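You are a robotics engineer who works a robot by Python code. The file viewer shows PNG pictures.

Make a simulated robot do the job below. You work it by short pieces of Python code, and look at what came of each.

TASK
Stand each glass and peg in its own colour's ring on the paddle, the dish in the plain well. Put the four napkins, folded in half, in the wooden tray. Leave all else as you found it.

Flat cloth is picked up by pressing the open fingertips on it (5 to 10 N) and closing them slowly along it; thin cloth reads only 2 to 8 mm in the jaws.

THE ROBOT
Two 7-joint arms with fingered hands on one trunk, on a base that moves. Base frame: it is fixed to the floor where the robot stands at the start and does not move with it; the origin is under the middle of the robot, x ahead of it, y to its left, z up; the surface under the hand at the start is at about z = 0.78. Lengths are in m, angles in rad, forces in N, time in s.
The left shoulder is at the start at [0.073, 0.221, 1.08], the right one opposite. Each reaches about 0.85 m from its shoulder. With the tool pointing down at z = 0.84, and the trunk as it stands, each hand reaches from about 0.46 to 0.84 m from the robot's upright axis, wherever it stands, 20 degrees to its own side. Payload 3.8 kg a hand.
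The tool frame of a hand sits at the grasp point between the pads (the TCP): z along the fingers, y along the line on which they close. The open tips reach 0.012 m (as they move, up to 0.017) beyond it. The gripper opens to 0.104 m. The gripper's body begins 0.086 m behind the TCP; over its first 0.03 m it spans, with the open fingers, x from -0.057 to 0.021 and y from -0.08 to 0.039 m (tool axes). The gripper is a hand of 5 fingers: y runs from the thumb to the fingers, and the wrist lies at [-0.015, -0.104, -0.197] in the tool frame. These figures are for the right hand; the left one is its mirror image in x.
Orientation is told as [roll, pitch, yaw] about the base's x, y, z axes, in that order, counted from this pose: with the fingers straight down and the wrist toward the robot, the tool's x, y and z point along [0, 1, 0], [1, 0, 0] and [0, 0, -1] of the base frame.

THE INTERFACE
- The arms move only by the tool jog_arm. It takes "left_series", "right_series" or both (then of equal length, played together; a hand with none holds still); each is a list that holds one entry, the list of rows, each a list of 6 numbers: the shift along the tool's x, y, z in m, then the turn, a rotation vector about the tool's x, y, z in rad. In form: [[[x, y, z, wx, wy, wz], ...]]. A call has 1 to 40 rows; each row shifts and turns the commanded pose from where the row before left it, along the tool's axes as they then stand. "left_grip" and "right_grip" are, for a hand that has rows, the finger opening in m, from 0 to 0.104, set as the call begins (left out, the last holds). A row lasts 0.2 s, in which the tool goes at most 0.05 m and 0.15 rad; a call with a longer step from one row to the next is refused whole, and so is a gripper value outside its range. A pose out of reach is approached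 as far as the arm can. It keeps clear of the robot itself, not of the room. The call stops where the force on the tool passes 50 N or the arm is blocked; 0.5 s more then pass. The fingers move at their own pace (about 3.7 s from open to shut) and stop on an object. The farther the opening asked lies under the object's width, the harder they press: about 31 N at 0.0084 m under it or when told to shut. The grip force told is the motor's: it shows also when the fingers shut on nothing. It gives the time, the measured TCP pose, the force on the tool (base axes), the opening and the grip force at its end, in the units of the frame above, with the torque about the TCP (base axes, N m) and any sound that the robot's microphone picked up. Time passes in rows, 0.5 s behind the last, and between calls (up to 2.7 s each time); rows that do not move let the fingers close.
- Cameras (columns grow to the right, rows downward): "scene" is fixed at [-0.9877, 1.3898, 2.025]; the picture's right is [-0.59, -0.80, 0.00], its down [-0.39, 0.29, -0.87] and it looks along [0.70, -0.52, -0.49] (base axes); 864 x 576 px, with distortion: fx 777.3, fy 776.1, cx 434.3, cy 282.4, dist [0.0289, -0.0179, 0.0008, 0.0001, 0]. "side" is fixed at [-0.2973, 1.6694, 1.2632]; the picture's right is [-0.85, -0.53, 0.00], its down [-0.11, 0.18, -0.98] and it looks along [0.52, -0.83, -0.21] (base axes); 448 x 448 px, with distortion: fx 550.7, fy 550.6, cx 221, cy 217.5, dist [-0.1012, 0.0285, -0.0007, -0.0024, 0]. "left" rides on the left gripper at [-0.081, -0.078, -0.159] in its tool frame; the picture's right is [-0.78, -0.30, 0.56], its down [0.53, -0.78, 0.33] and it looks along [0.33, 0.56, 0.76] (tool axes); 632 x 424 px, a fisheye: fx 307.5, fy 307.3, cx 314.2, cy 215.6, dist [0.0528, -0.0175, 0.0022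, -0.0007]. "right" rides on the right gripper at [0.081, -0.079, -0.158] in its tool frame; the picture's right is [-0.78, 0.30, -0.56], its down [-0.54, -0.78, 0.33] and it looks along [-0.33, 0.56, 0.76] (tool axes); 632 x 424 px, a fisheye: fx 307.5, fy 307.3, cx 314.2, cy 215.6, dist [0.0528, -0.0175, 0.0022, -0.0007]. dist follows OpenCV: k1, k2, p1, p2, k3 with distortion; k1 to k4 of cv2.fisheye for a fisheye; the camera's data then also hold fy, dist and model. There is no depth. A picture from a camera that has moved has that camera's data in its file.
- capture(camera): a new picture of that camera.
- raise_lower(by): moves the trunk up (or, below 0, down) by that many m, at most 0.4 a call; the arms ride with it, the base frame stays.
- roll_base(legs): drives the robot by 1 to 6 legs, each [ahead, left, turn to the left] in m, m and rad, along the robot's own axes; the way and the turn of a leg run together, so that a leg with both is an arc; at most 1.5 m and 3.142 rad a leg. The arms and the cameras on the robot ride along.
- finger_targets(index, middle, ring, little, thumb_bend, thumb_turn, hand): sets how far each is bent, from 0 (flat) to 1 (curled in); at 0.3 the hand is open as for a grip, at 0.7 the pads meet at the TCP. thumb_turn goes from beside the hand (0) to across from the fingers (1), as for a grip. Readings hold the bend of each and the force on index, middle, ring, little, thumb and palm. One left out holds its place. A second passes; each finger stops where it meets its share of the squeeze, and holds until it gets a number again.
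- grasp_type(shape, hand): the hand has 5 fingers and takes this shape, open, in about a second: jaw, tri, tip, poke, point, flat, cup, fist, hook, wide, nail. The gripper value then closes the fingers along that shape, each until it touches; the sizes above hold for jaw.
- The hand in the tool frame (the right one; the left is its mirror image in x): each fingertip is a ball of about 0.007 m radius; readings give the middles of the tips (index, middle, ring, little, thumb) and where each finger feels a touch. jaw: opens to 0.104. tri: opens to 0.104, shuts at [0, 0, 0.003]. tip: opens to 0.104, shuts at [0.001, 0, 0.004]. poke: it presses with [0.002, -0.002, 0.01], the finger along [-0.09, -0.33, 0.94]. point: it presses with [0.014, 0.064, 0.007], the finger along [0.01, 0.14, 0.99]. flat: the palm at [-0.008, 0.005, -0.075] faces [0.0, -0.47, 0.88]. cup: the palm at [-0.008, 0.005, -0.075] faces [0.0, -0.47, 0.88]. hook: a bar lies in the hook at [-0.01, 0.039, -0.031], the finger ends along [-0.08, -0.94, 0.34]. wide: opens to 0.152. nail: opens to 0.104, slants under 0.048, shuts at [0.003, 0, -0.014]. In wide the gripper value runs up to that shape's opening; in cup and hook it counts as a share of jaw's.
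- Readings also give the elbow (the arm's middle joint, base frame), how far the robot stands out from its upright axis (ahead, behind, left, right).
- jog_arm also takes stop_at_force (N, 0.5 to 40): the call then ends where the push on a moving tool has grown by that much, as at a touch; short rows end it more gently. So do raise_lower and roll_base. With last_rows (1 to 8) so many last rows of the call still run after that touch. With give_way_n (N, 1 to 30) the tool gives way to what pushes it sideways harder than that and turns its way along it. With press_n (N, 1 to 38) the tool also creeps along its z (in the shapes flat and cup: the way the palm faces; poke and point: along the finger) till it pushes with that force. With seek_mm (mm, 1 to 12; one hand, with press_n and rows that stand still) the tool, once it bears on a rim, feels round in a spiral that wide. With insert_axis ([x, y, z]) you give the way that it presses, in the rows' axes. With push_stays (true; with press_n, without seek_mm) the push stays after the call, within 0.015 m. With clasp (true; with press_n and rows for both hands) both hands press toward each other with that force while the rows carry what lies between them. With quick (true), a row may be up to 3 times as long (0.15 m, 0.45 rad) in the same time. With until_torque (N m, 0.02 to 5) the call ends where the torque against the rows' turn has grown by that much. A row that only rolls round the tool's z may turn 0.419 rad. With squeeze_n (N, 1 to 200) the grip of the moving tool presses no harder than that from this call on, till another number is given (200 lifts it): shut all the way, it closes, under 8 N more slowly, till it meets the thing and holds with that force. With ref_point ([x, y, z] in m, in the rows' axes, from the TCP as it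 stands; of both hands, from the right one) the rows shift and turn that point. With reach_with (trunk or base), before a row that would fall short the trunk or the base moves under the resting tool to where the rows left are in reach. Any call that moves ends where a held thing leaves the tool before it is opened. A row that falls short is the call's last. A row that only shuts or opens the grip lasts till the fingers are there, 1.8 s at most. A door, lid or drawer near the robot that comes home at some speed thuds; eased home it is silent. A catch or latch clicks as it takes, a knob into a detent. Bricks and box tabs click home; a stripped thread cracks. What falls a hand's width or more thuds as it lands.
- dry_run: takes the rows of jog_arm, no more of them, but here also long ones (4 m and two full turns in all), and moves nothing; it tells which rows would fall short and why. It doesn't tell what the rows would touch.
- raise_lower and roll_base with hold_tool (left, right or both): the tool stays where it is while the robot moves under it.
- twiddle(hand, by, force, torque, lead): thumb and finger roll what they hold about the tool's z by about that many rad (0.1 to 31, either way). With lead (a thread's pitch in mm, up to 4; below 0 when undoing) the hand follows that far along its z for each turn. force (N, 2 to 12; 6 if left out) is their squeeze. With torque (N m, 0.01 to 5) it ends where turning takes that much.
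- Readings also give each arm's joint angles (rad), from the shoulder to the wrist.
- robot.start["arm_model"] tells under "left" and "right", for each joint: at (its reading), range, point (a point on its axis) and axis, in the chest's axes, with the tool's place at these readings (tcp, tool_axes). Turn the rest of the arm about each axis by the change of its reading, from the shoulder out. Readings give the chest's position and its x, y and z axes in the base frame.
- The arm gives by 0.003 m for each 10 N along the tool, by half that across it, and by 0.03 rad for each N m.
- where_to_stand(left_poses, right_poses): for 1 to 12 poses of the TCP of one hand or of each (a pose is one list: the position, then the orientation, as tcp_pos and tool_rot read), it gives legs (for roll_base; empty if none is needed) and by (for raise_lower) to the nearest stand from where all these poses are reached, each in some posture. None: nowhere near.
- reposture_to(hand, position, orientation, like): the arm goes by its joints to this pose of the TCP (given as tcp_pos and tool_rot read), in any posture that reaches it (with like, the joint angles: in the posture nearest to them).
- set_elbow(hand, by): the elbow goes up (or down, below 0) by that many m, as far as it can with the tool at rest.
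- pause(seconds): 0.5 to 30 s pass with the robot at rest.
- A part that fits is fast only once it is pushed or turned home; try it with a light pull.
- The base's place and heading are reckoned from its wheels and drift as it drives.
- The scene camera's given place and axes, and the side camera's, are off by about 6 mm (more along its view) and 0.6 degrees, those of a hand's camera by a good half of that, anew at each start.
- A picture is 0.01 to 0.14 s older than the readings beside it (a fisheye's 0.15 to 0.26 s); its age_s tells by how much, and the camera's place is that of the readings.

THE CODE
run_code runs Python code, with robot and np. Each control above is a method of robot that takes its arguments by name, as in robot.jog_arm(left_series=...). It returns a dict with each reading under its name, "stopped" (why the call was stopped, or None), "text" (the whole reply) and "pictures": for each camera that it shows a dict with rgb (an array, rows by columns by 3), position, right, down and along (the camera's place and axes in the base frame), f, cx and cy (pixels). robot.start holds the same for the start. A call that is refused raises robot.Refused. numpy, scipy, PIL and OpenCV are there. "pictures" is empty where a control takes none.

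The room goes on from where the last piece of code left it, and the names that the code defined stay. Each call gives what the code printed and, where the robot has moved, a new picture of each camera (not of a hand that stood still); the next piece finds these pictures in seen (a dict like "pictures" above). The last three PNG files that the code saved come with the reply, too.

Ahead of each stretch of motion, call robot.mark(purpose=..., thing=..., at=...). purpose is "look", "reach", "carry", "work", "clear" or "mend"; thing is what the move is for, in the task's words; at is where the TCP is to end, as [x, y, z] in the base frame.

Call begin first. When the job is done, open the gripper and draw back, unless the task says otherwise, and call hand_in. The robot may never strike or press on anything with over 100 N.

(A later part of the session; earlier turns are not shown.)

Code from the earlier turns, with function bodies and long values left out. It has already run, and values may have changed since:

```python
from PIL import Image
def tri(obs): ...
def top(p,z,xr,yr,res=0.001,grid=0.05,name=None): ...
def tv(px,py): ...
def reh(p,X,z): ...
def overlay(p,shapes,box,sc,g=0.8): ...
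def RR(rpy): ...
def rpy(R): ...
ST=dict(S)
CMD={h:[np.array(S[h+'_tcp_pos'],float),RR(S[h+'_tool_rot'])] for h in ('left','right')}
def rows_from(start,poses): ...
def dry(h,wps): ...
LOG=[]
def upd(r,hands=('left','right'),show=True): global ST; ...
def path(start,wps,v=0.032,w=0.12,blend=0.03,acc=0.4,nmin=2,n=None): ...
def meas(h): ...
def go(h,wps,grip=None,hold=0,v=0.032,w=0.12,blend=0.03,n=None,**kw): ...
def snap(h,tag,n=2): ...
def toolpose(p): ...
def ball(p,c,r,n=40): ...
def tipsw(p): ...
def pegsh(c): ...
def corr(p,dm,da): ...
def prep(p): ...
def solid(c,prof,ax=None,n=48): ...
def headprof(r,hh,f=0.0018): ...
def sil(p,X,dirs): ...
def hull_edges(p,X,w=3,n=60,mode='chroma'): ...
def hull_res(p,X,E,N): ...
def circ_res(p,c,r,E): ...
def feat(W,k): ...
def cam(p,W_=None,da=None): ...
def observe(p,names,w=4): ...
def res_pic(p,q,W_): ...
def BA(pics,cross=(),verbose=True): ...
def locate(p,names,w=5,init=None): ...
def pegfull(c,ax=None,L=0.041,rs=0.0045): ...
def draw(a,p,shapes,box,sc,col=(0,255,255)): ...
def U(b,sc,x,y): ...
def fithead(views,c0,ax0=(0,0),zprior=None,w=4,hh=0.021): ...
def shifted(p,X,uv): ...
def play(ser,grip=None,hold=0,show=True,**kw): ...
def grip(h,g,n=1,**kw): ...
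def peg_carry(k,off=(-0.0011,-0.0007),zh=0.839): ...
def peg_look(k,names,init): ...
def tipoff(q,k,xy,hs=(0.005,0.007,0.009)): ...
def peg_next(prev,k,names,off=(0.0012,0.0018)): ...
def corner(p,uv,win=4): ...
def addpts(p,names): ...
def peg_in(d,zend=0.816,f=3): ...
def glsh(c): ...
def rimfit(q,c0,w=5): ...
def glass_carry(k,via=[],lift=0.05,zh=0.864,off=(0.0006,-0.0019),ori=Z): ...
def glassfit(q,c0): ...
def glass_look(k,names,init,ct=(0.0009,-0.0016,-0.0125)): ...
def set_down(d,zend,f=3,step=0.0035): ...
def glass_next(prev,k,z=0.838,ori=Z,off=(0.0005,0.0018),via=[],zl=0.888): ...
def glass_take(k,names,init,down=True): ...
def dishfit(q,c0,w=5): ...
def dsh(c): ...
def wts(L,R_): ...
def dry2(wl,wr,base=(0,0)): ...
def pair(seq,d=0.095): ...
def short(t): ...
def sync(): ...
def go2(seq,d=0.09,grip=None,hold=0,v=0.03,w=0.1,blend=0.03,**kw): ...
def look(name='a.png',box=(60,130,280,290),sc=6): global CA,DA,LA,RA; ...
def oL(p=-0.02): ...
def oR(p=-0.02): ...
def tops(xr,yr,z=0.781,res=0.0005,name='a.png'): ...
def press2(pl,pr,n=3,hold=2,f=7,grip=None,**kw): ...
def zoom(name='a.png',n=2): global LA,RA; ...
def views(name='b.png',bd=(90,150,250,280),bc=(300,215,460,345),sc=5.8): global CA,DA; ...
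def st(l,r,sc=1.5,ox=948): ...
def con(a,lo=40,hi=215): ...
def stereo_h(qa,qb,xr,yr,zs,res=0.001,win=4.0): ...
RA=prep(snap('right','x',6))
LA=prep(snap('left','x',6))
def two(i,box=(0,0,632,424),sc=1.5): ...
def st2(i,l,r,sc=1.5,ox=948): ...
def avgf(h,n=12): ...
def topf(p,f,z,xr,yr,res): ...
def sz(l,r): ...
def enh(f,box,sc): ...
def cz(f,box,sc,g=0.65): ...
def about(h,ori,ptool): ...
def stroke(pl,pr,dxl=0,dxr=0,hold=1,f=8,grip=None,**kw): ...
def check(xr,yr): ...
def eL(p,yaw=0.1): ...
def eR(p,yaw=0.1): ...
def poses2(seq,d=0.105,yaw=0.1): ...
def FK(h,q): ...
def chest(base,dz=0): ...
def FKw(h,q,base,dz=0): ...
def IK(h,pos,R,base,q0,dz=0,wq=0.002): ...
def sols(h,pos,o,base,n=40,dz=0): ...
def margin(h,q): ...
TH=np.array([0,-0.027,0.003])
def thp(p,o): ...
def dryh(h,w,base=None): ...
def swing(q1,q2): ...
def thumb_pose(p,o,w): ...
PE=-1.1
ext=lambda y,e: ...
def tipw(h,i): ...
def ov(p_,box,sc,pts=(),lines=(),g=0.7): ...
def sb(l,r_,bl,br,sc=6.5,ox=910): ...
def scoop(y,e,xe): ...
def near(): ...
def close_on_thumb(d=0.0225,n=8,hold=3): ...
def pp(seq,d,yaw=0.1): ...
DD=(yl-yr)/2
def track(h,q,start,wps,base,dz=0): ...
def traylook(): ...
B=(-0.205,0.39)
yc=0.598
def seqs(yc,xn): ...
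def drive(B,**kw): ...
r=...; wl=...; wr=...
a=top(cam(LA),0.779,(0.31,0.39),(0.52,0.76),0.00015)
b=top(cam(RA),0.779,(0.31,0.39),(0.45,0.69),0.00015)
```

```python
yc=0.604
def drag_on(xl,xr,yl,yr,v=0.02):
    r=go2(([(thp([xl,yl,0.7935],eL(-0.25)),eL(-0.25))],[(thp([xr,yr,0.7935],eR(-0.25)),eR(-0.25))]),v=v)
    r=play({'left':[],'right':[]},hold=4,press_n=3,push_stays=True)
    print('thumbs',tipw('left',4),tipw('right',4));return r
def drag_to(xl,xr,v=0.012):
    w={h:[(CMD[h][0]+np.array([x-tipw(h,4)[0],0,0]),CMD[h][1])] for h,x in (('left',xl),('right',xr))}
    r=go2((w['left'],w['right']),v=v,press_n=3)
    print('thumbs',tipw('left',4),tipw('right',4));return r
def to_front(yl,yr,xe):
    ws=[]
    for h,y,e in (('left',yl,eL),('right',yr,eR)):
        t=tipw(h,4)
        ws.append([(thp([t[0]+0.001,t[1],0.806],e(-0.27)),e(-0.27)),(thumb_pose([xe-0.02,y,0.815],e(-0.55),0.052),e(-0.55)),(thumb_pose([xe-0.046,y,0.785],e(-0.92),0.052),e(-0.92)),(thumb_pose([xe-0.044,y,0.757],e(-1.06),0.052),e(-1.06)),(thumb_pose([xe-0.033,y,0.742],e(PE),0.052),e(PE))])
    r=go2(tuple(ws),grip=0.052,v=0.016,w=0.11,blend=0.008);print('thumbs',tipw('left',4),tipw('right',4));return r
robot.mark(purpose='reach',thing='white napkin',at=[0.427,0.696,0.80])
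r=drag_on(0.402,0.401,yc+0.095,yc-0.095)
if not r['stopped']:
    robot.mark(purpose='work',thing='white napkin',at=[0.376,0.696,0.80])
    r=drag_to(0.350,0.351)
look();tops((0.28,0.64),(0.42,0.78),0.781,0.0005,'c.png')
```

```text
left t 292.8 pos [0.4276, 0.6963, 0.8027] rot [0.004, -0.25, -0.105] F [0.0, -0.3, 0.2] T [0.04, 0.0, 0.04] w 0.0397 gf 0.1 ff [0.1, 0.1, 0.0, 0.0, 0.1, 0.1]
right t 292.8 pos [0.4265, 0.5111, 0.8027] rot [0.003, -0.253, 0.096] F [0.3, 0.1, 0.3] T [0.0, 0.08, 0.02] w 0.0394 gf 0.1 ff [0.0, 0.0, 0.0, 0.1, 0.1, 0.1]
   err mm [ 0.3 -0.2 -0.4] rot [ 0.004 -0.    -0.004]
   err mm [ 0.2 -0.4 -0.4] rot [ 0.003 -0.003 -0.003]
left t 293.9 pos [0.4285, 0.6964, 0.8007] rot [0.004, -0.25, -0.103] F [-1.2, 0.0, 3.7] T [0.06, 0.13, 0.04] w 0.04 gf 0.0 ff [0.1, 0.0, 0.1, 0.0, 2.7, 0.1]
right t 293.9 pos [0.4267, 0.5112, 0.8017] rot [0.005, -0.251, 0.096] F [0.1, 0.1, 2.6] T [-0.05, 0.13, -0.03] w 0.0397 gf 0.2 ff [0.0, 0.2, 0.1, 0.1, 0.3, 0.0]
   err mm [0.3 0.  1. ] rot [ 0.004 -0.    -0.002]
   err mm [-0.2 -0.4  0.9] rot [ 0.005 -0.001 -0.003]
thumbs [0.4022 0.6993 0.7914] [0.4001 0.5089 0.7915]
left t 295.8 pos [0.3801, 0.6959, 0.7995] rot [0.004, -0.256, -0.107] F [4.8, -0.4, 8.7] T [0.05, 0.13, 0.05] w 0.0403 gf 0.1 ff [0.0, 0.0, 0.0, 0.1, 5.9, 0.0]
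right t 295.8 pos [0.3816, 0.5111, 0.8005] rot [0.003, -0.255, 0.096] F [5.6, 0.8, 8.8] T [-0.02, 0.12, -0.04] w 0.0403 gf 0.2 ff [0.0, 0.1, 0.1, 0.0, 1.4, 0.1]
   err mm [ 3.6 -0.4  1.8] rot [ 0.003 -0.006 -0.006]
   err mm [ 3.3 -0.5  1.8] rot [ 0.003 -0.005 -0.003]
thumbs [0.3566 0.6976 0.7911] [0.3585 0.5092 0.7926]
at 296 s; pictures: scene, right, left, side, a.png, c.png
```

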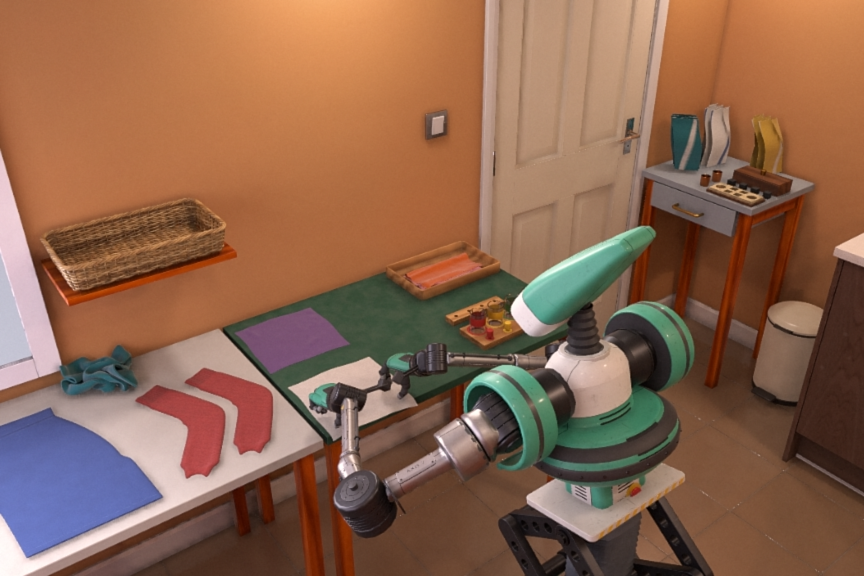

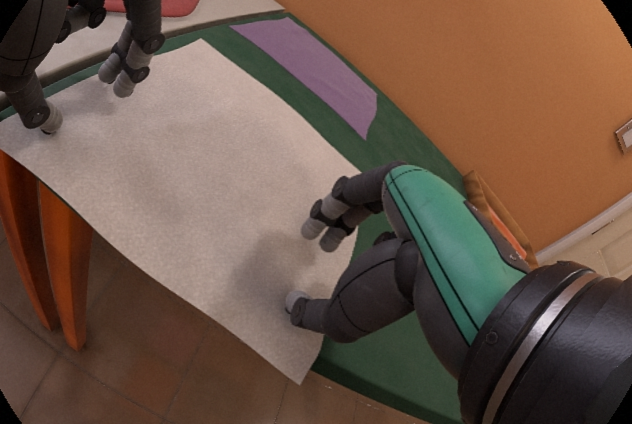

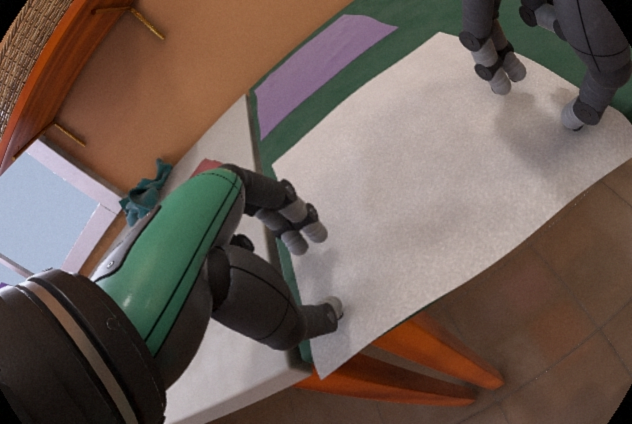

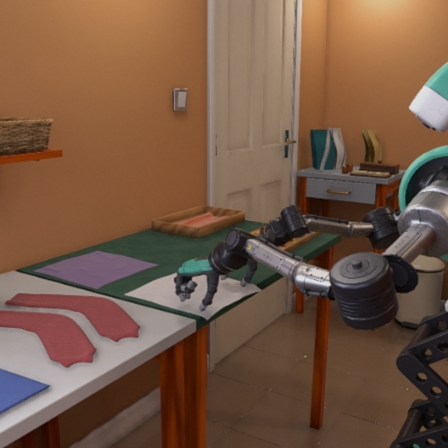

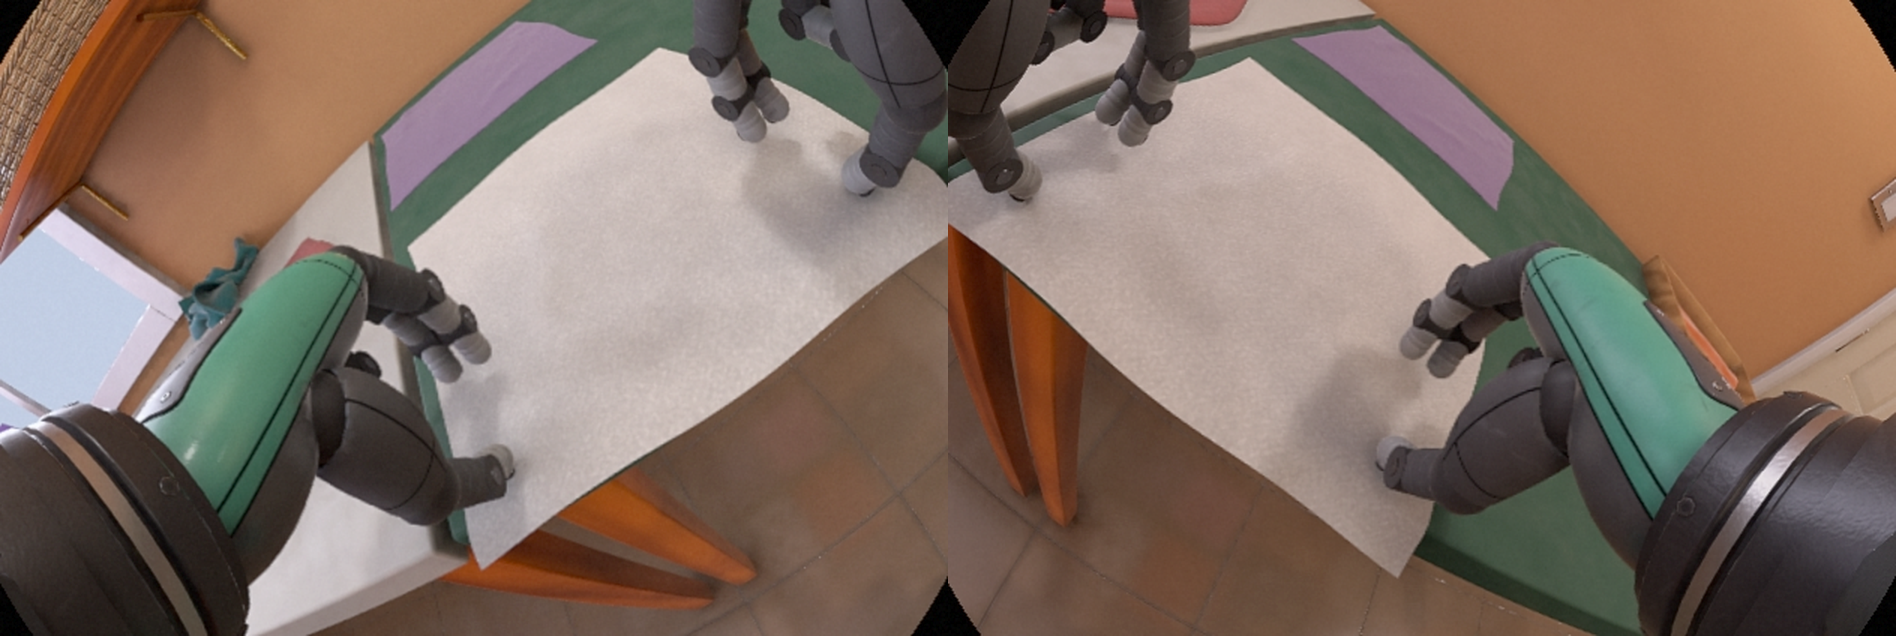

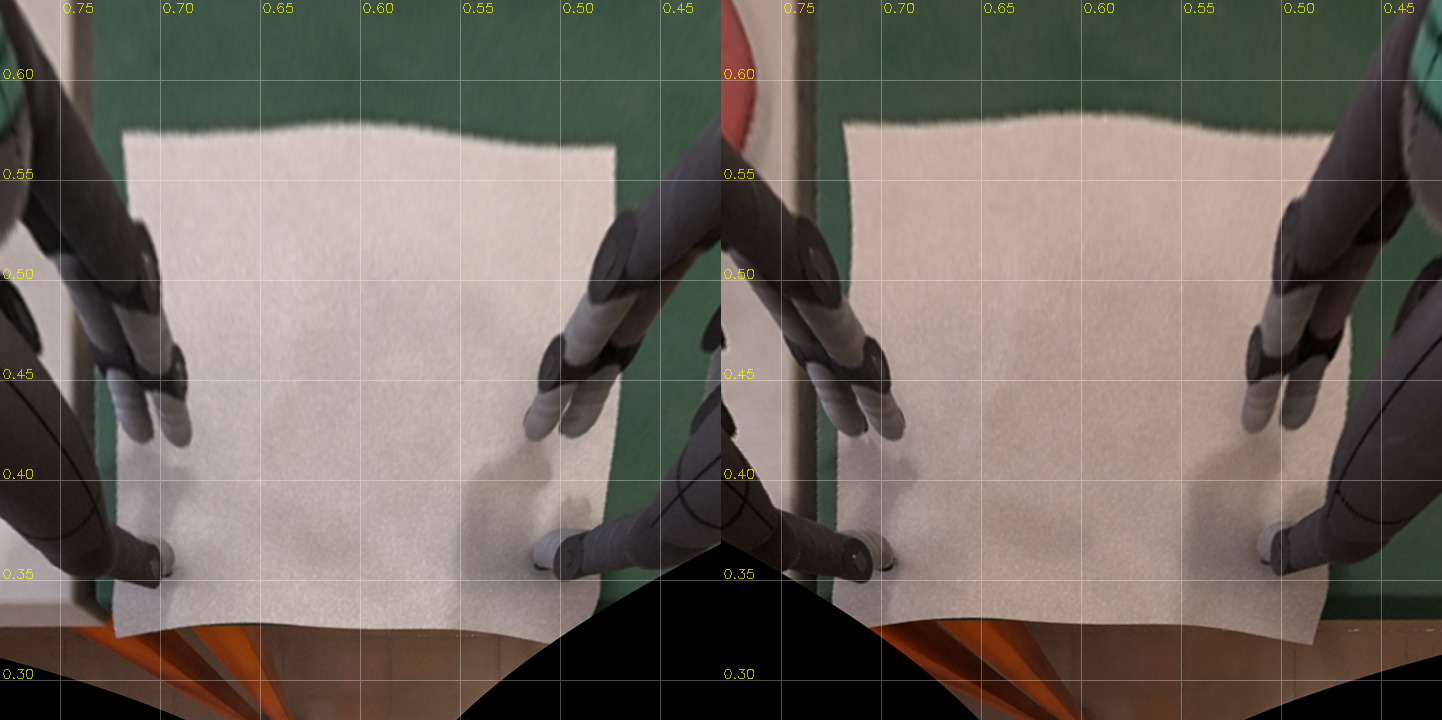

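```python
def to_front(yl,yr,xe,back=0.005):
    ws=[]
    for h,y,e in (('left',yl,eL),('right',yr,eR)):
        p=CMD[h][0]
        ws.append([(p+[-back,0,0.001],e(-0.25)),(p+[-back-0.006,0,0.016],e(-0.3)),(thumb_pose([xe-0.025,y,0.812],e(-0.55),0.052),e(-0.55)),(thumb_pose([xe-0.046,y,0.785],e(-0.92),0.052),e(-0.92)),(thumb_pose([xe-0.044,y,0.757],e(-1.06),0.052),e(-1.06)),(thumb_pose([xe-0.033,y,0.742],e(PE),0.052),e(PE))])
    r=go2(tuple(ws),grip=0.052,v=0.016,w=0.11,blend=0.004);print('thumbs',tipw('left',4),tipw('right',4));return r
robot.mark(purpose='reach',thing='white napkin',at=[0.34,0.706,0.807])
r=to_front(0.706,0.501,0.342)
near()
```

```text
left t 299.6 pos [0.3222, 0.705, 0.7694] rot [-0.002, -1.102, -0.101] F [-0.3, 0.0, 0.0] T [0.0, 0.0, 0.01] w 0.0534 gf 0.0 ff [0.0, 0.0, 0.0, 0.0, 0.1, 0.0]
right t 299.6 pos [0.3218, 0.5023, 0.7701] rot [0.004, -1.094, 0.094] F [0.5, 0.3, 0.1] T [0.04, 0.03, -0.01] w 0.0531 gf 0.0 ff [0.0, 0.1, 0.1, 0.0, 0.1, 0.0]
   err mm [ 1.   0.2 -3.4] rot [-0.001 -0.002 -0.003]
   err mm [ 0.6  0.1 -2.7] rot [ 0.001  0.006 -0.002]
thumbs [0.3094 0.7058 0.7378] [0.31   0.5013 0.738 ]
at 300 s; pictures: scene, right, left, side, a.png, b.png, c.png
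```

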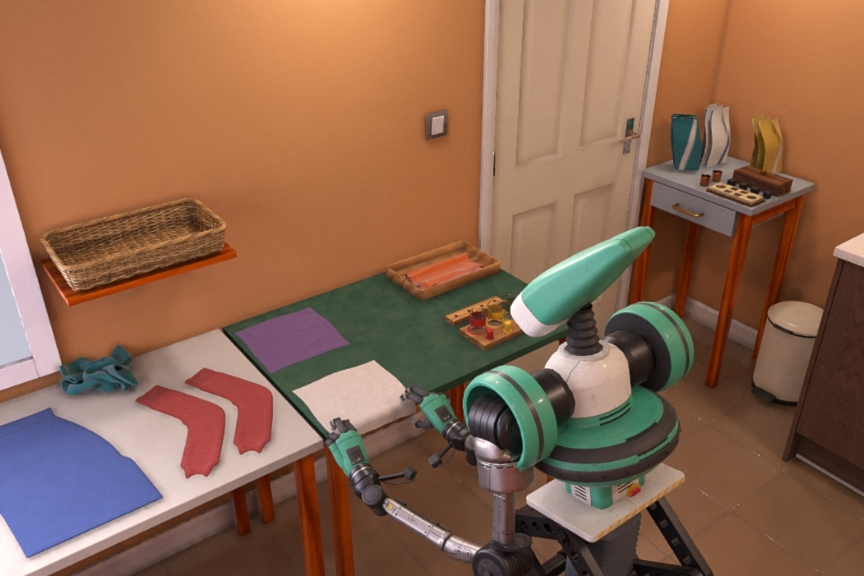

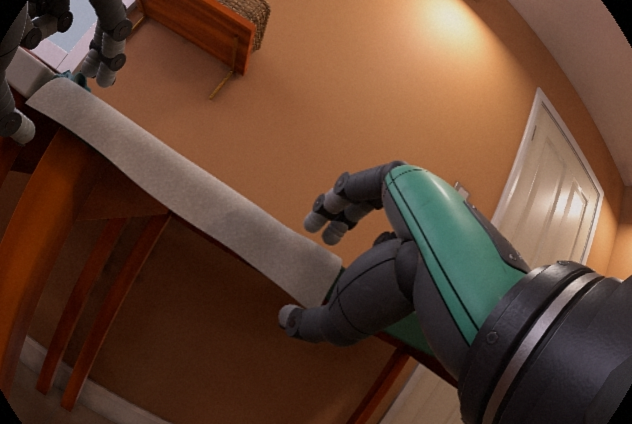

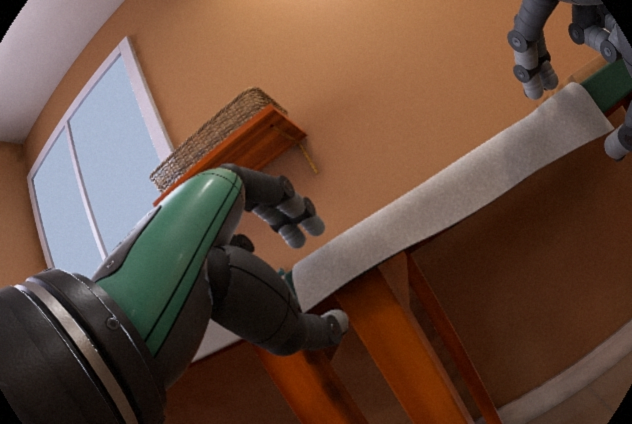

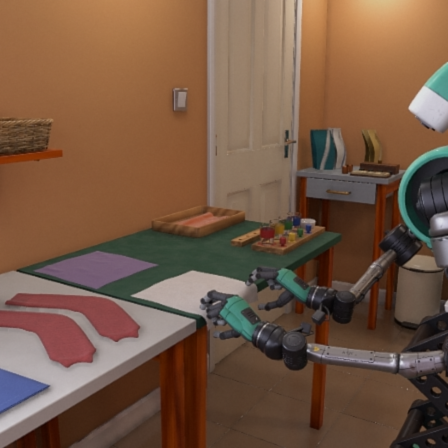

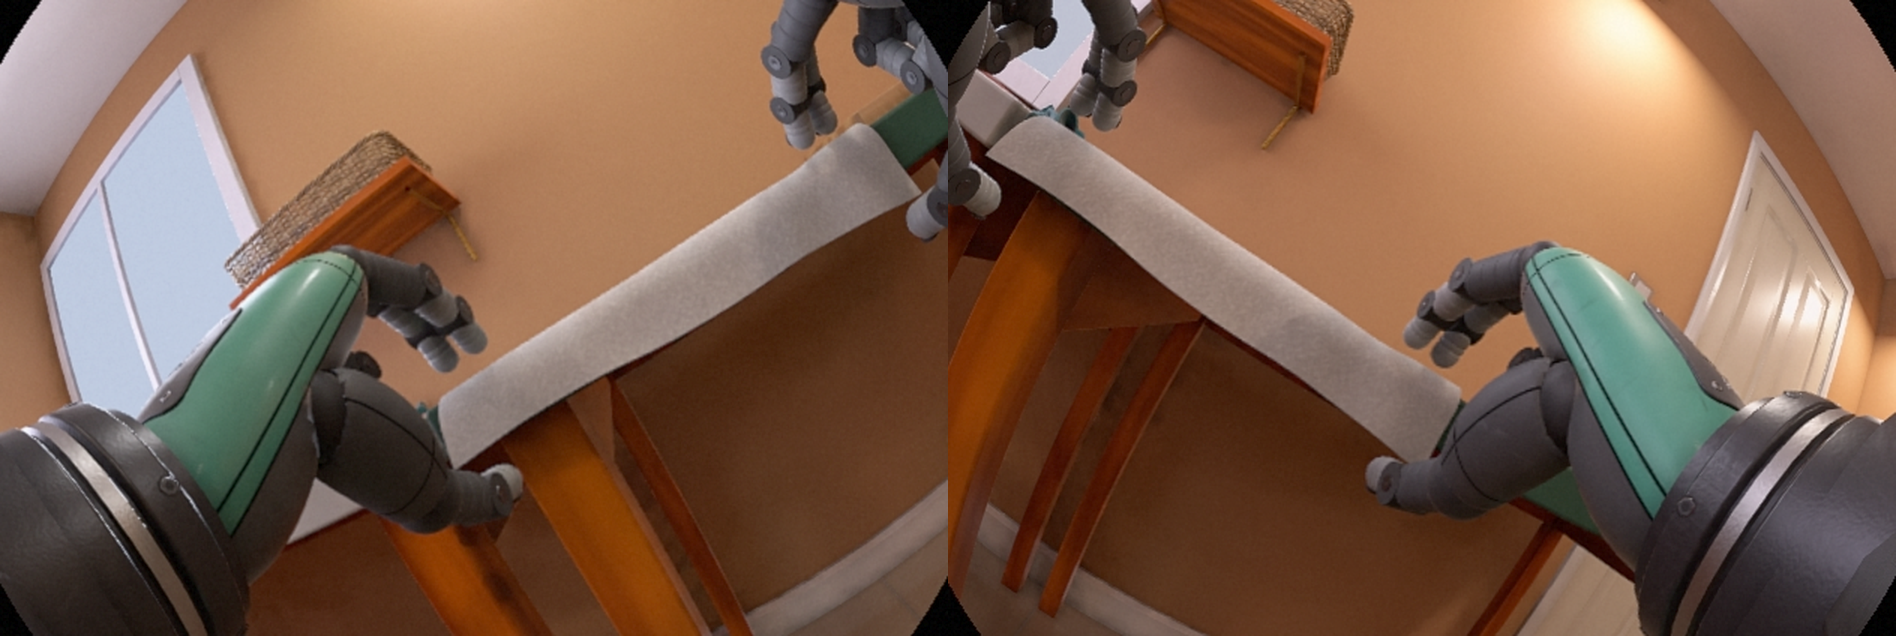

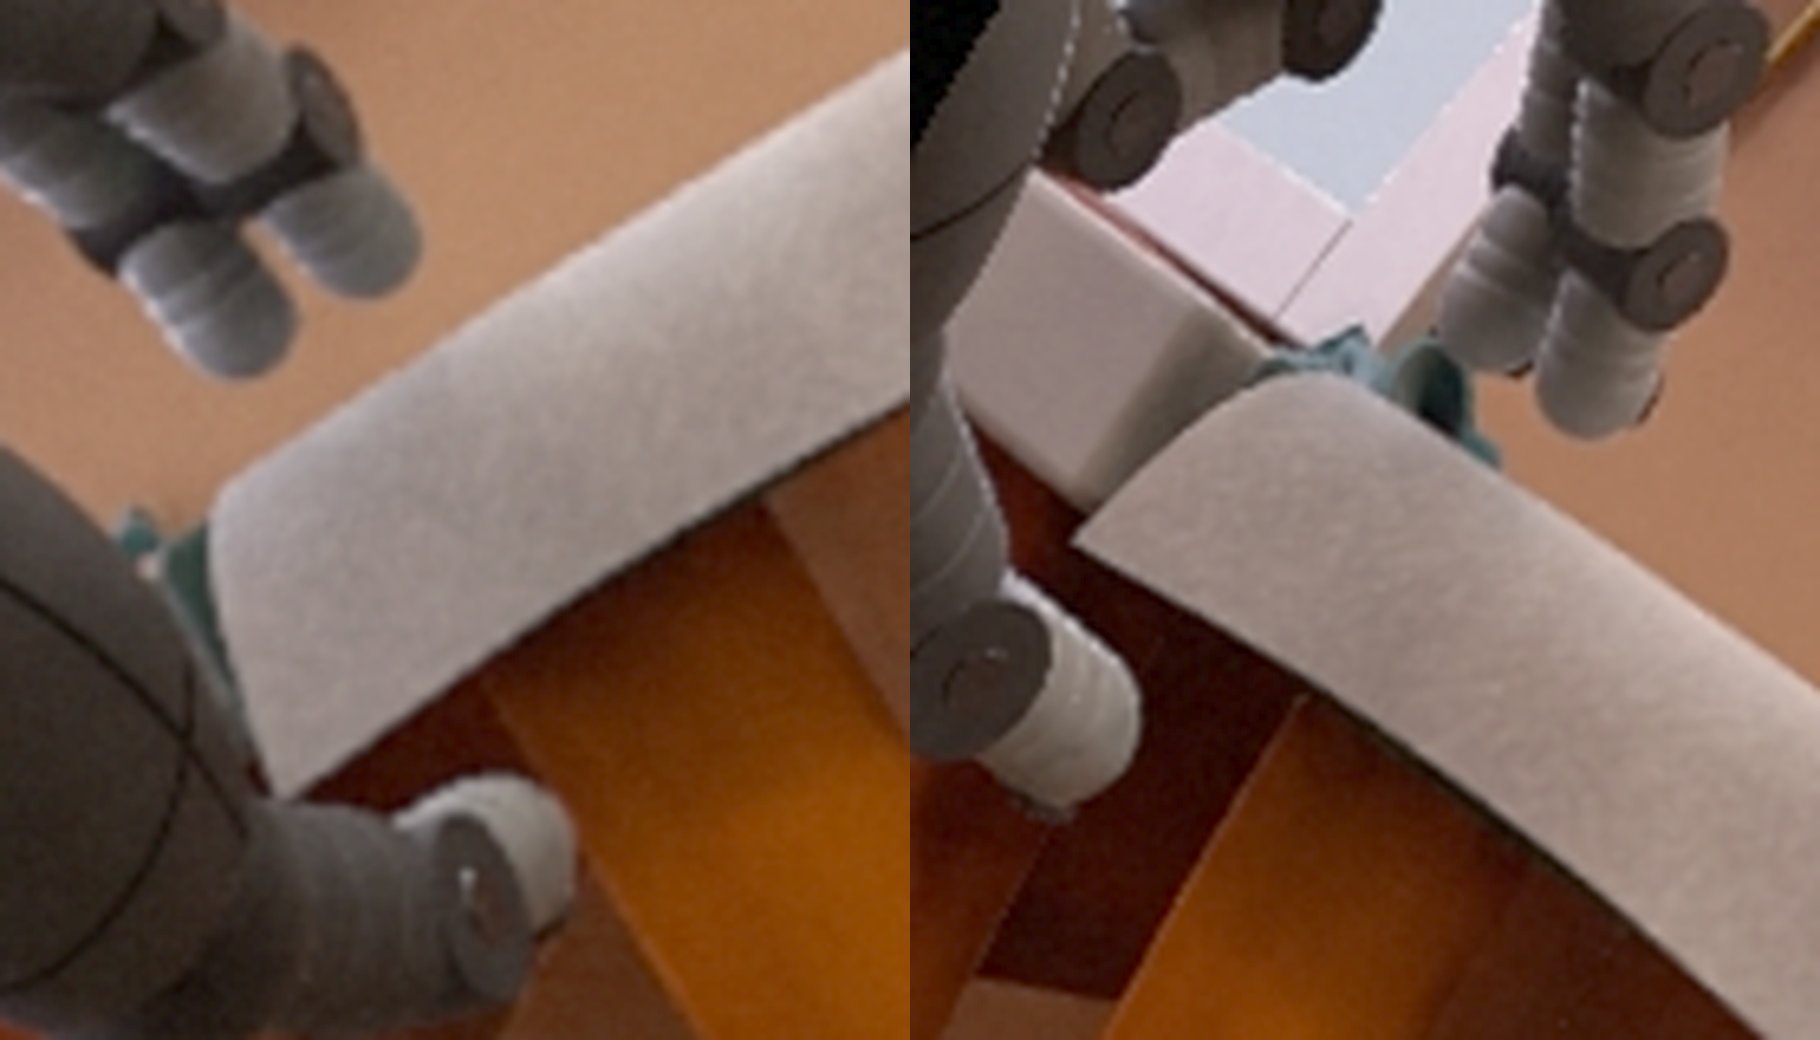

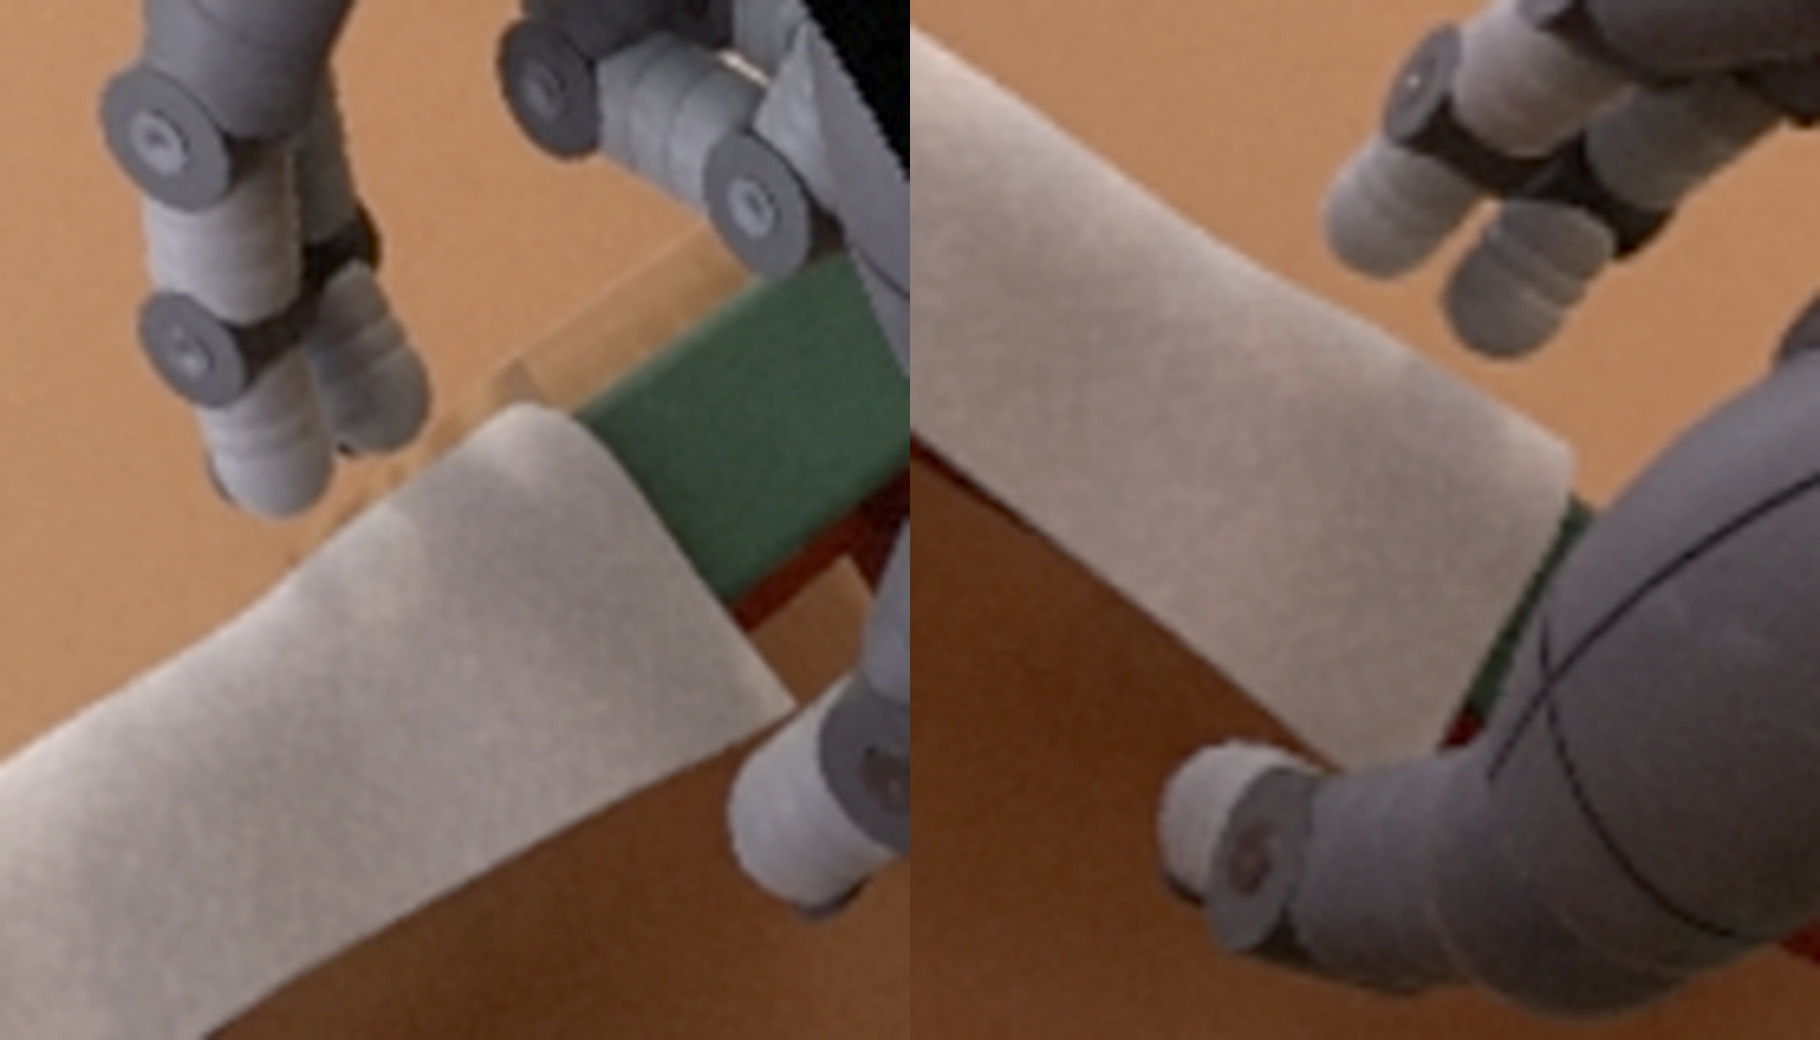

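```python
sync()
def pc(px,box,sc=6.5,ox=0): return np.array([box[0]+(px[0]-ox+.5)/sc-.5,box[1]+(px[1]+.5)/sc-.5])
print('left corner',tri([(cam(LA),pc((283,800),(260,190))),(cam(RA),pc((1072,543),(0,20),ox=910))]))
print('left thumb',tri([(cam(LA),pc((505,845),(260,190))),(cam(RA),pc((1075,745),(0,20),ox=910))]),tipw('left',4))
print('right corner',tri([(cam(LA),pc((797,703),(492,20))),(cam(RA),pc((1395,825),(240,190),ox=910))]))
print('right thumb',tri([(cam(LA),pc((795,835),(492,20))),(cam(RA),pc((1230,815),(240,190),ox=910))]),tipw('right',4))
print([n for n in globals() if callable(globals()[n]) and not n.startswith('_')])
```

```text
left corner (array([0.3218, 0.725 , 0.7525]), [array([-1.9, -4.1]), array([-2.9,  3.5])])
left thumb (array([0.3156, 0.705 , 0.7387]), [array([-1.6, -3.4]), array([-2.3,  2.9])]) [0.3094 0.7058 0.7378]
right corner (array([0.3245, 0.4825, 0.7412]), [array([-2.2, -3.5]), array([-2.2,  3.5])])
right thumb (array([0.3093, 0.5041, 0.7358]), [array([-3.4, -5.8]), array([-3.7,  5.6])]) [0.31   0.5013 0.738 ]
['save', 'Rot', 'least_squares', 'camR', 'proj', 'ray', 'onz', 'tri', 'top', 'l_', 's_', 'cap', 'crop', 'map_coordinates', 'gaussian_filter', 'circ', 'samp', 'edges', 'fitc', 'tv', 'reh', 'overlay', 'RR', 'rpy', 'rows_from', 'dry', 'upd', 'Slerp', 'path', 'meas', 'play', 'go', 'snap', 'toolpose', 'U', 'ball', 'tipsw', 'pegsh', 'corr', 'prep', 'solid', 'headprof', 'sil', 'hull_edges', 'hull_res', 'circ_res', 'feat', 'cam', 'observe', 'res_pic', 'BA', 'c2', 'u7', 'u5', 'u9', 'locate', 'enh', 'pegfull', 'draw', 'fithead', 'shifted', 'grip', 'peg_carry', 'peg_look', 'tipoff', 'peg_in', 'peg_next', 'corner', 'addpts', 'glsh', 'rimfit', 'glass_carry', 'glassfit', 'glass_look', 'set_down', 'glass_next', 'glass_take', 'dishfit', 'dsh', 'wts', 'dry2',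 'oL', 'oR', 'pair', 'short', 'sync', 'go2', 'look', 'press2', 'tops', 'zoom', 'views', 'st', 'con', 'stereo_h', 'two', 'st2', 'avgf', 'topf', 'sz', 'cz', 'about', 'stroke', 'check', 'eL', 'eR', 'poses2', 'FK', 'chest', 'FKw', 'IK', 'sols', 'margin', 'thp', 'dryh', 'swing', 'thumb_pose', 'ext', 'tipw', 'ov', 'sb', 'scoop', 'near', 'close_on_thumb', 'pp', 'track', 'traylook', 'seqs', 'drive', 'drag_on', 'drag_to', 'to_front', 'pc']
at 300 s; pictures: none, as the robot has not moved
```

```python
def scoop2(y,e,xe,z0,w=0.058,xb=0.014):
    return [(thumb_pose(p_,e(PE),w),e(PE)) for p_ in ([xe-0.024,y,z0],[xe-0.008,y,z0+0.001],[xe-0.007,y,0.746],[xe-0.0085,y,0.757],[xe-0.0115,y,0.768],[xe-xb,y,0.777])]
r=go2((scoop2(0.706,eL,0.341,0.737),scoop2(0.500,eR,0.3425,0.731)),grip=0.058,v=0.008,blend=0.004,hold=1)
print(tipw('left',4),tipw('right',4))
near()
```

```text
left t 302.6 pos [0.34, 0.7047, 0.8104] rot [0.002, -1.101, -0.096] F [-0.2, -0.1, 0.4] T [0.02, 0.06, 0.02] w 0.0571 gf 0.0 ff [0.0, 0.1, 0.1, 0.1, 0.1, 0.0]
right t 302.6 pos [0.3418, 0.5021, 0.81] rot [0.003, -1.107, 0.094] F [-0.3, 0.7, -0.3] T [0.06, -0.01, -0.12] w 0.0565 gf 0.0 ff [0.1, 0.0, 0.0, 0.0, 0.0, 0.1]
   err mm [-0.6  0.1 -0. ] rot [ 0.001 -0.001  0.006]
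   err mm [-0.3  0.7 -0.4] rot [ 0.002 -0.007 -0.003]
[0.3266 0.7063 0.7764] [0.3287 0.5013 0.7754]
at 303 s; pictures: scene, right, left, side, a.png, b.png, c.png
```

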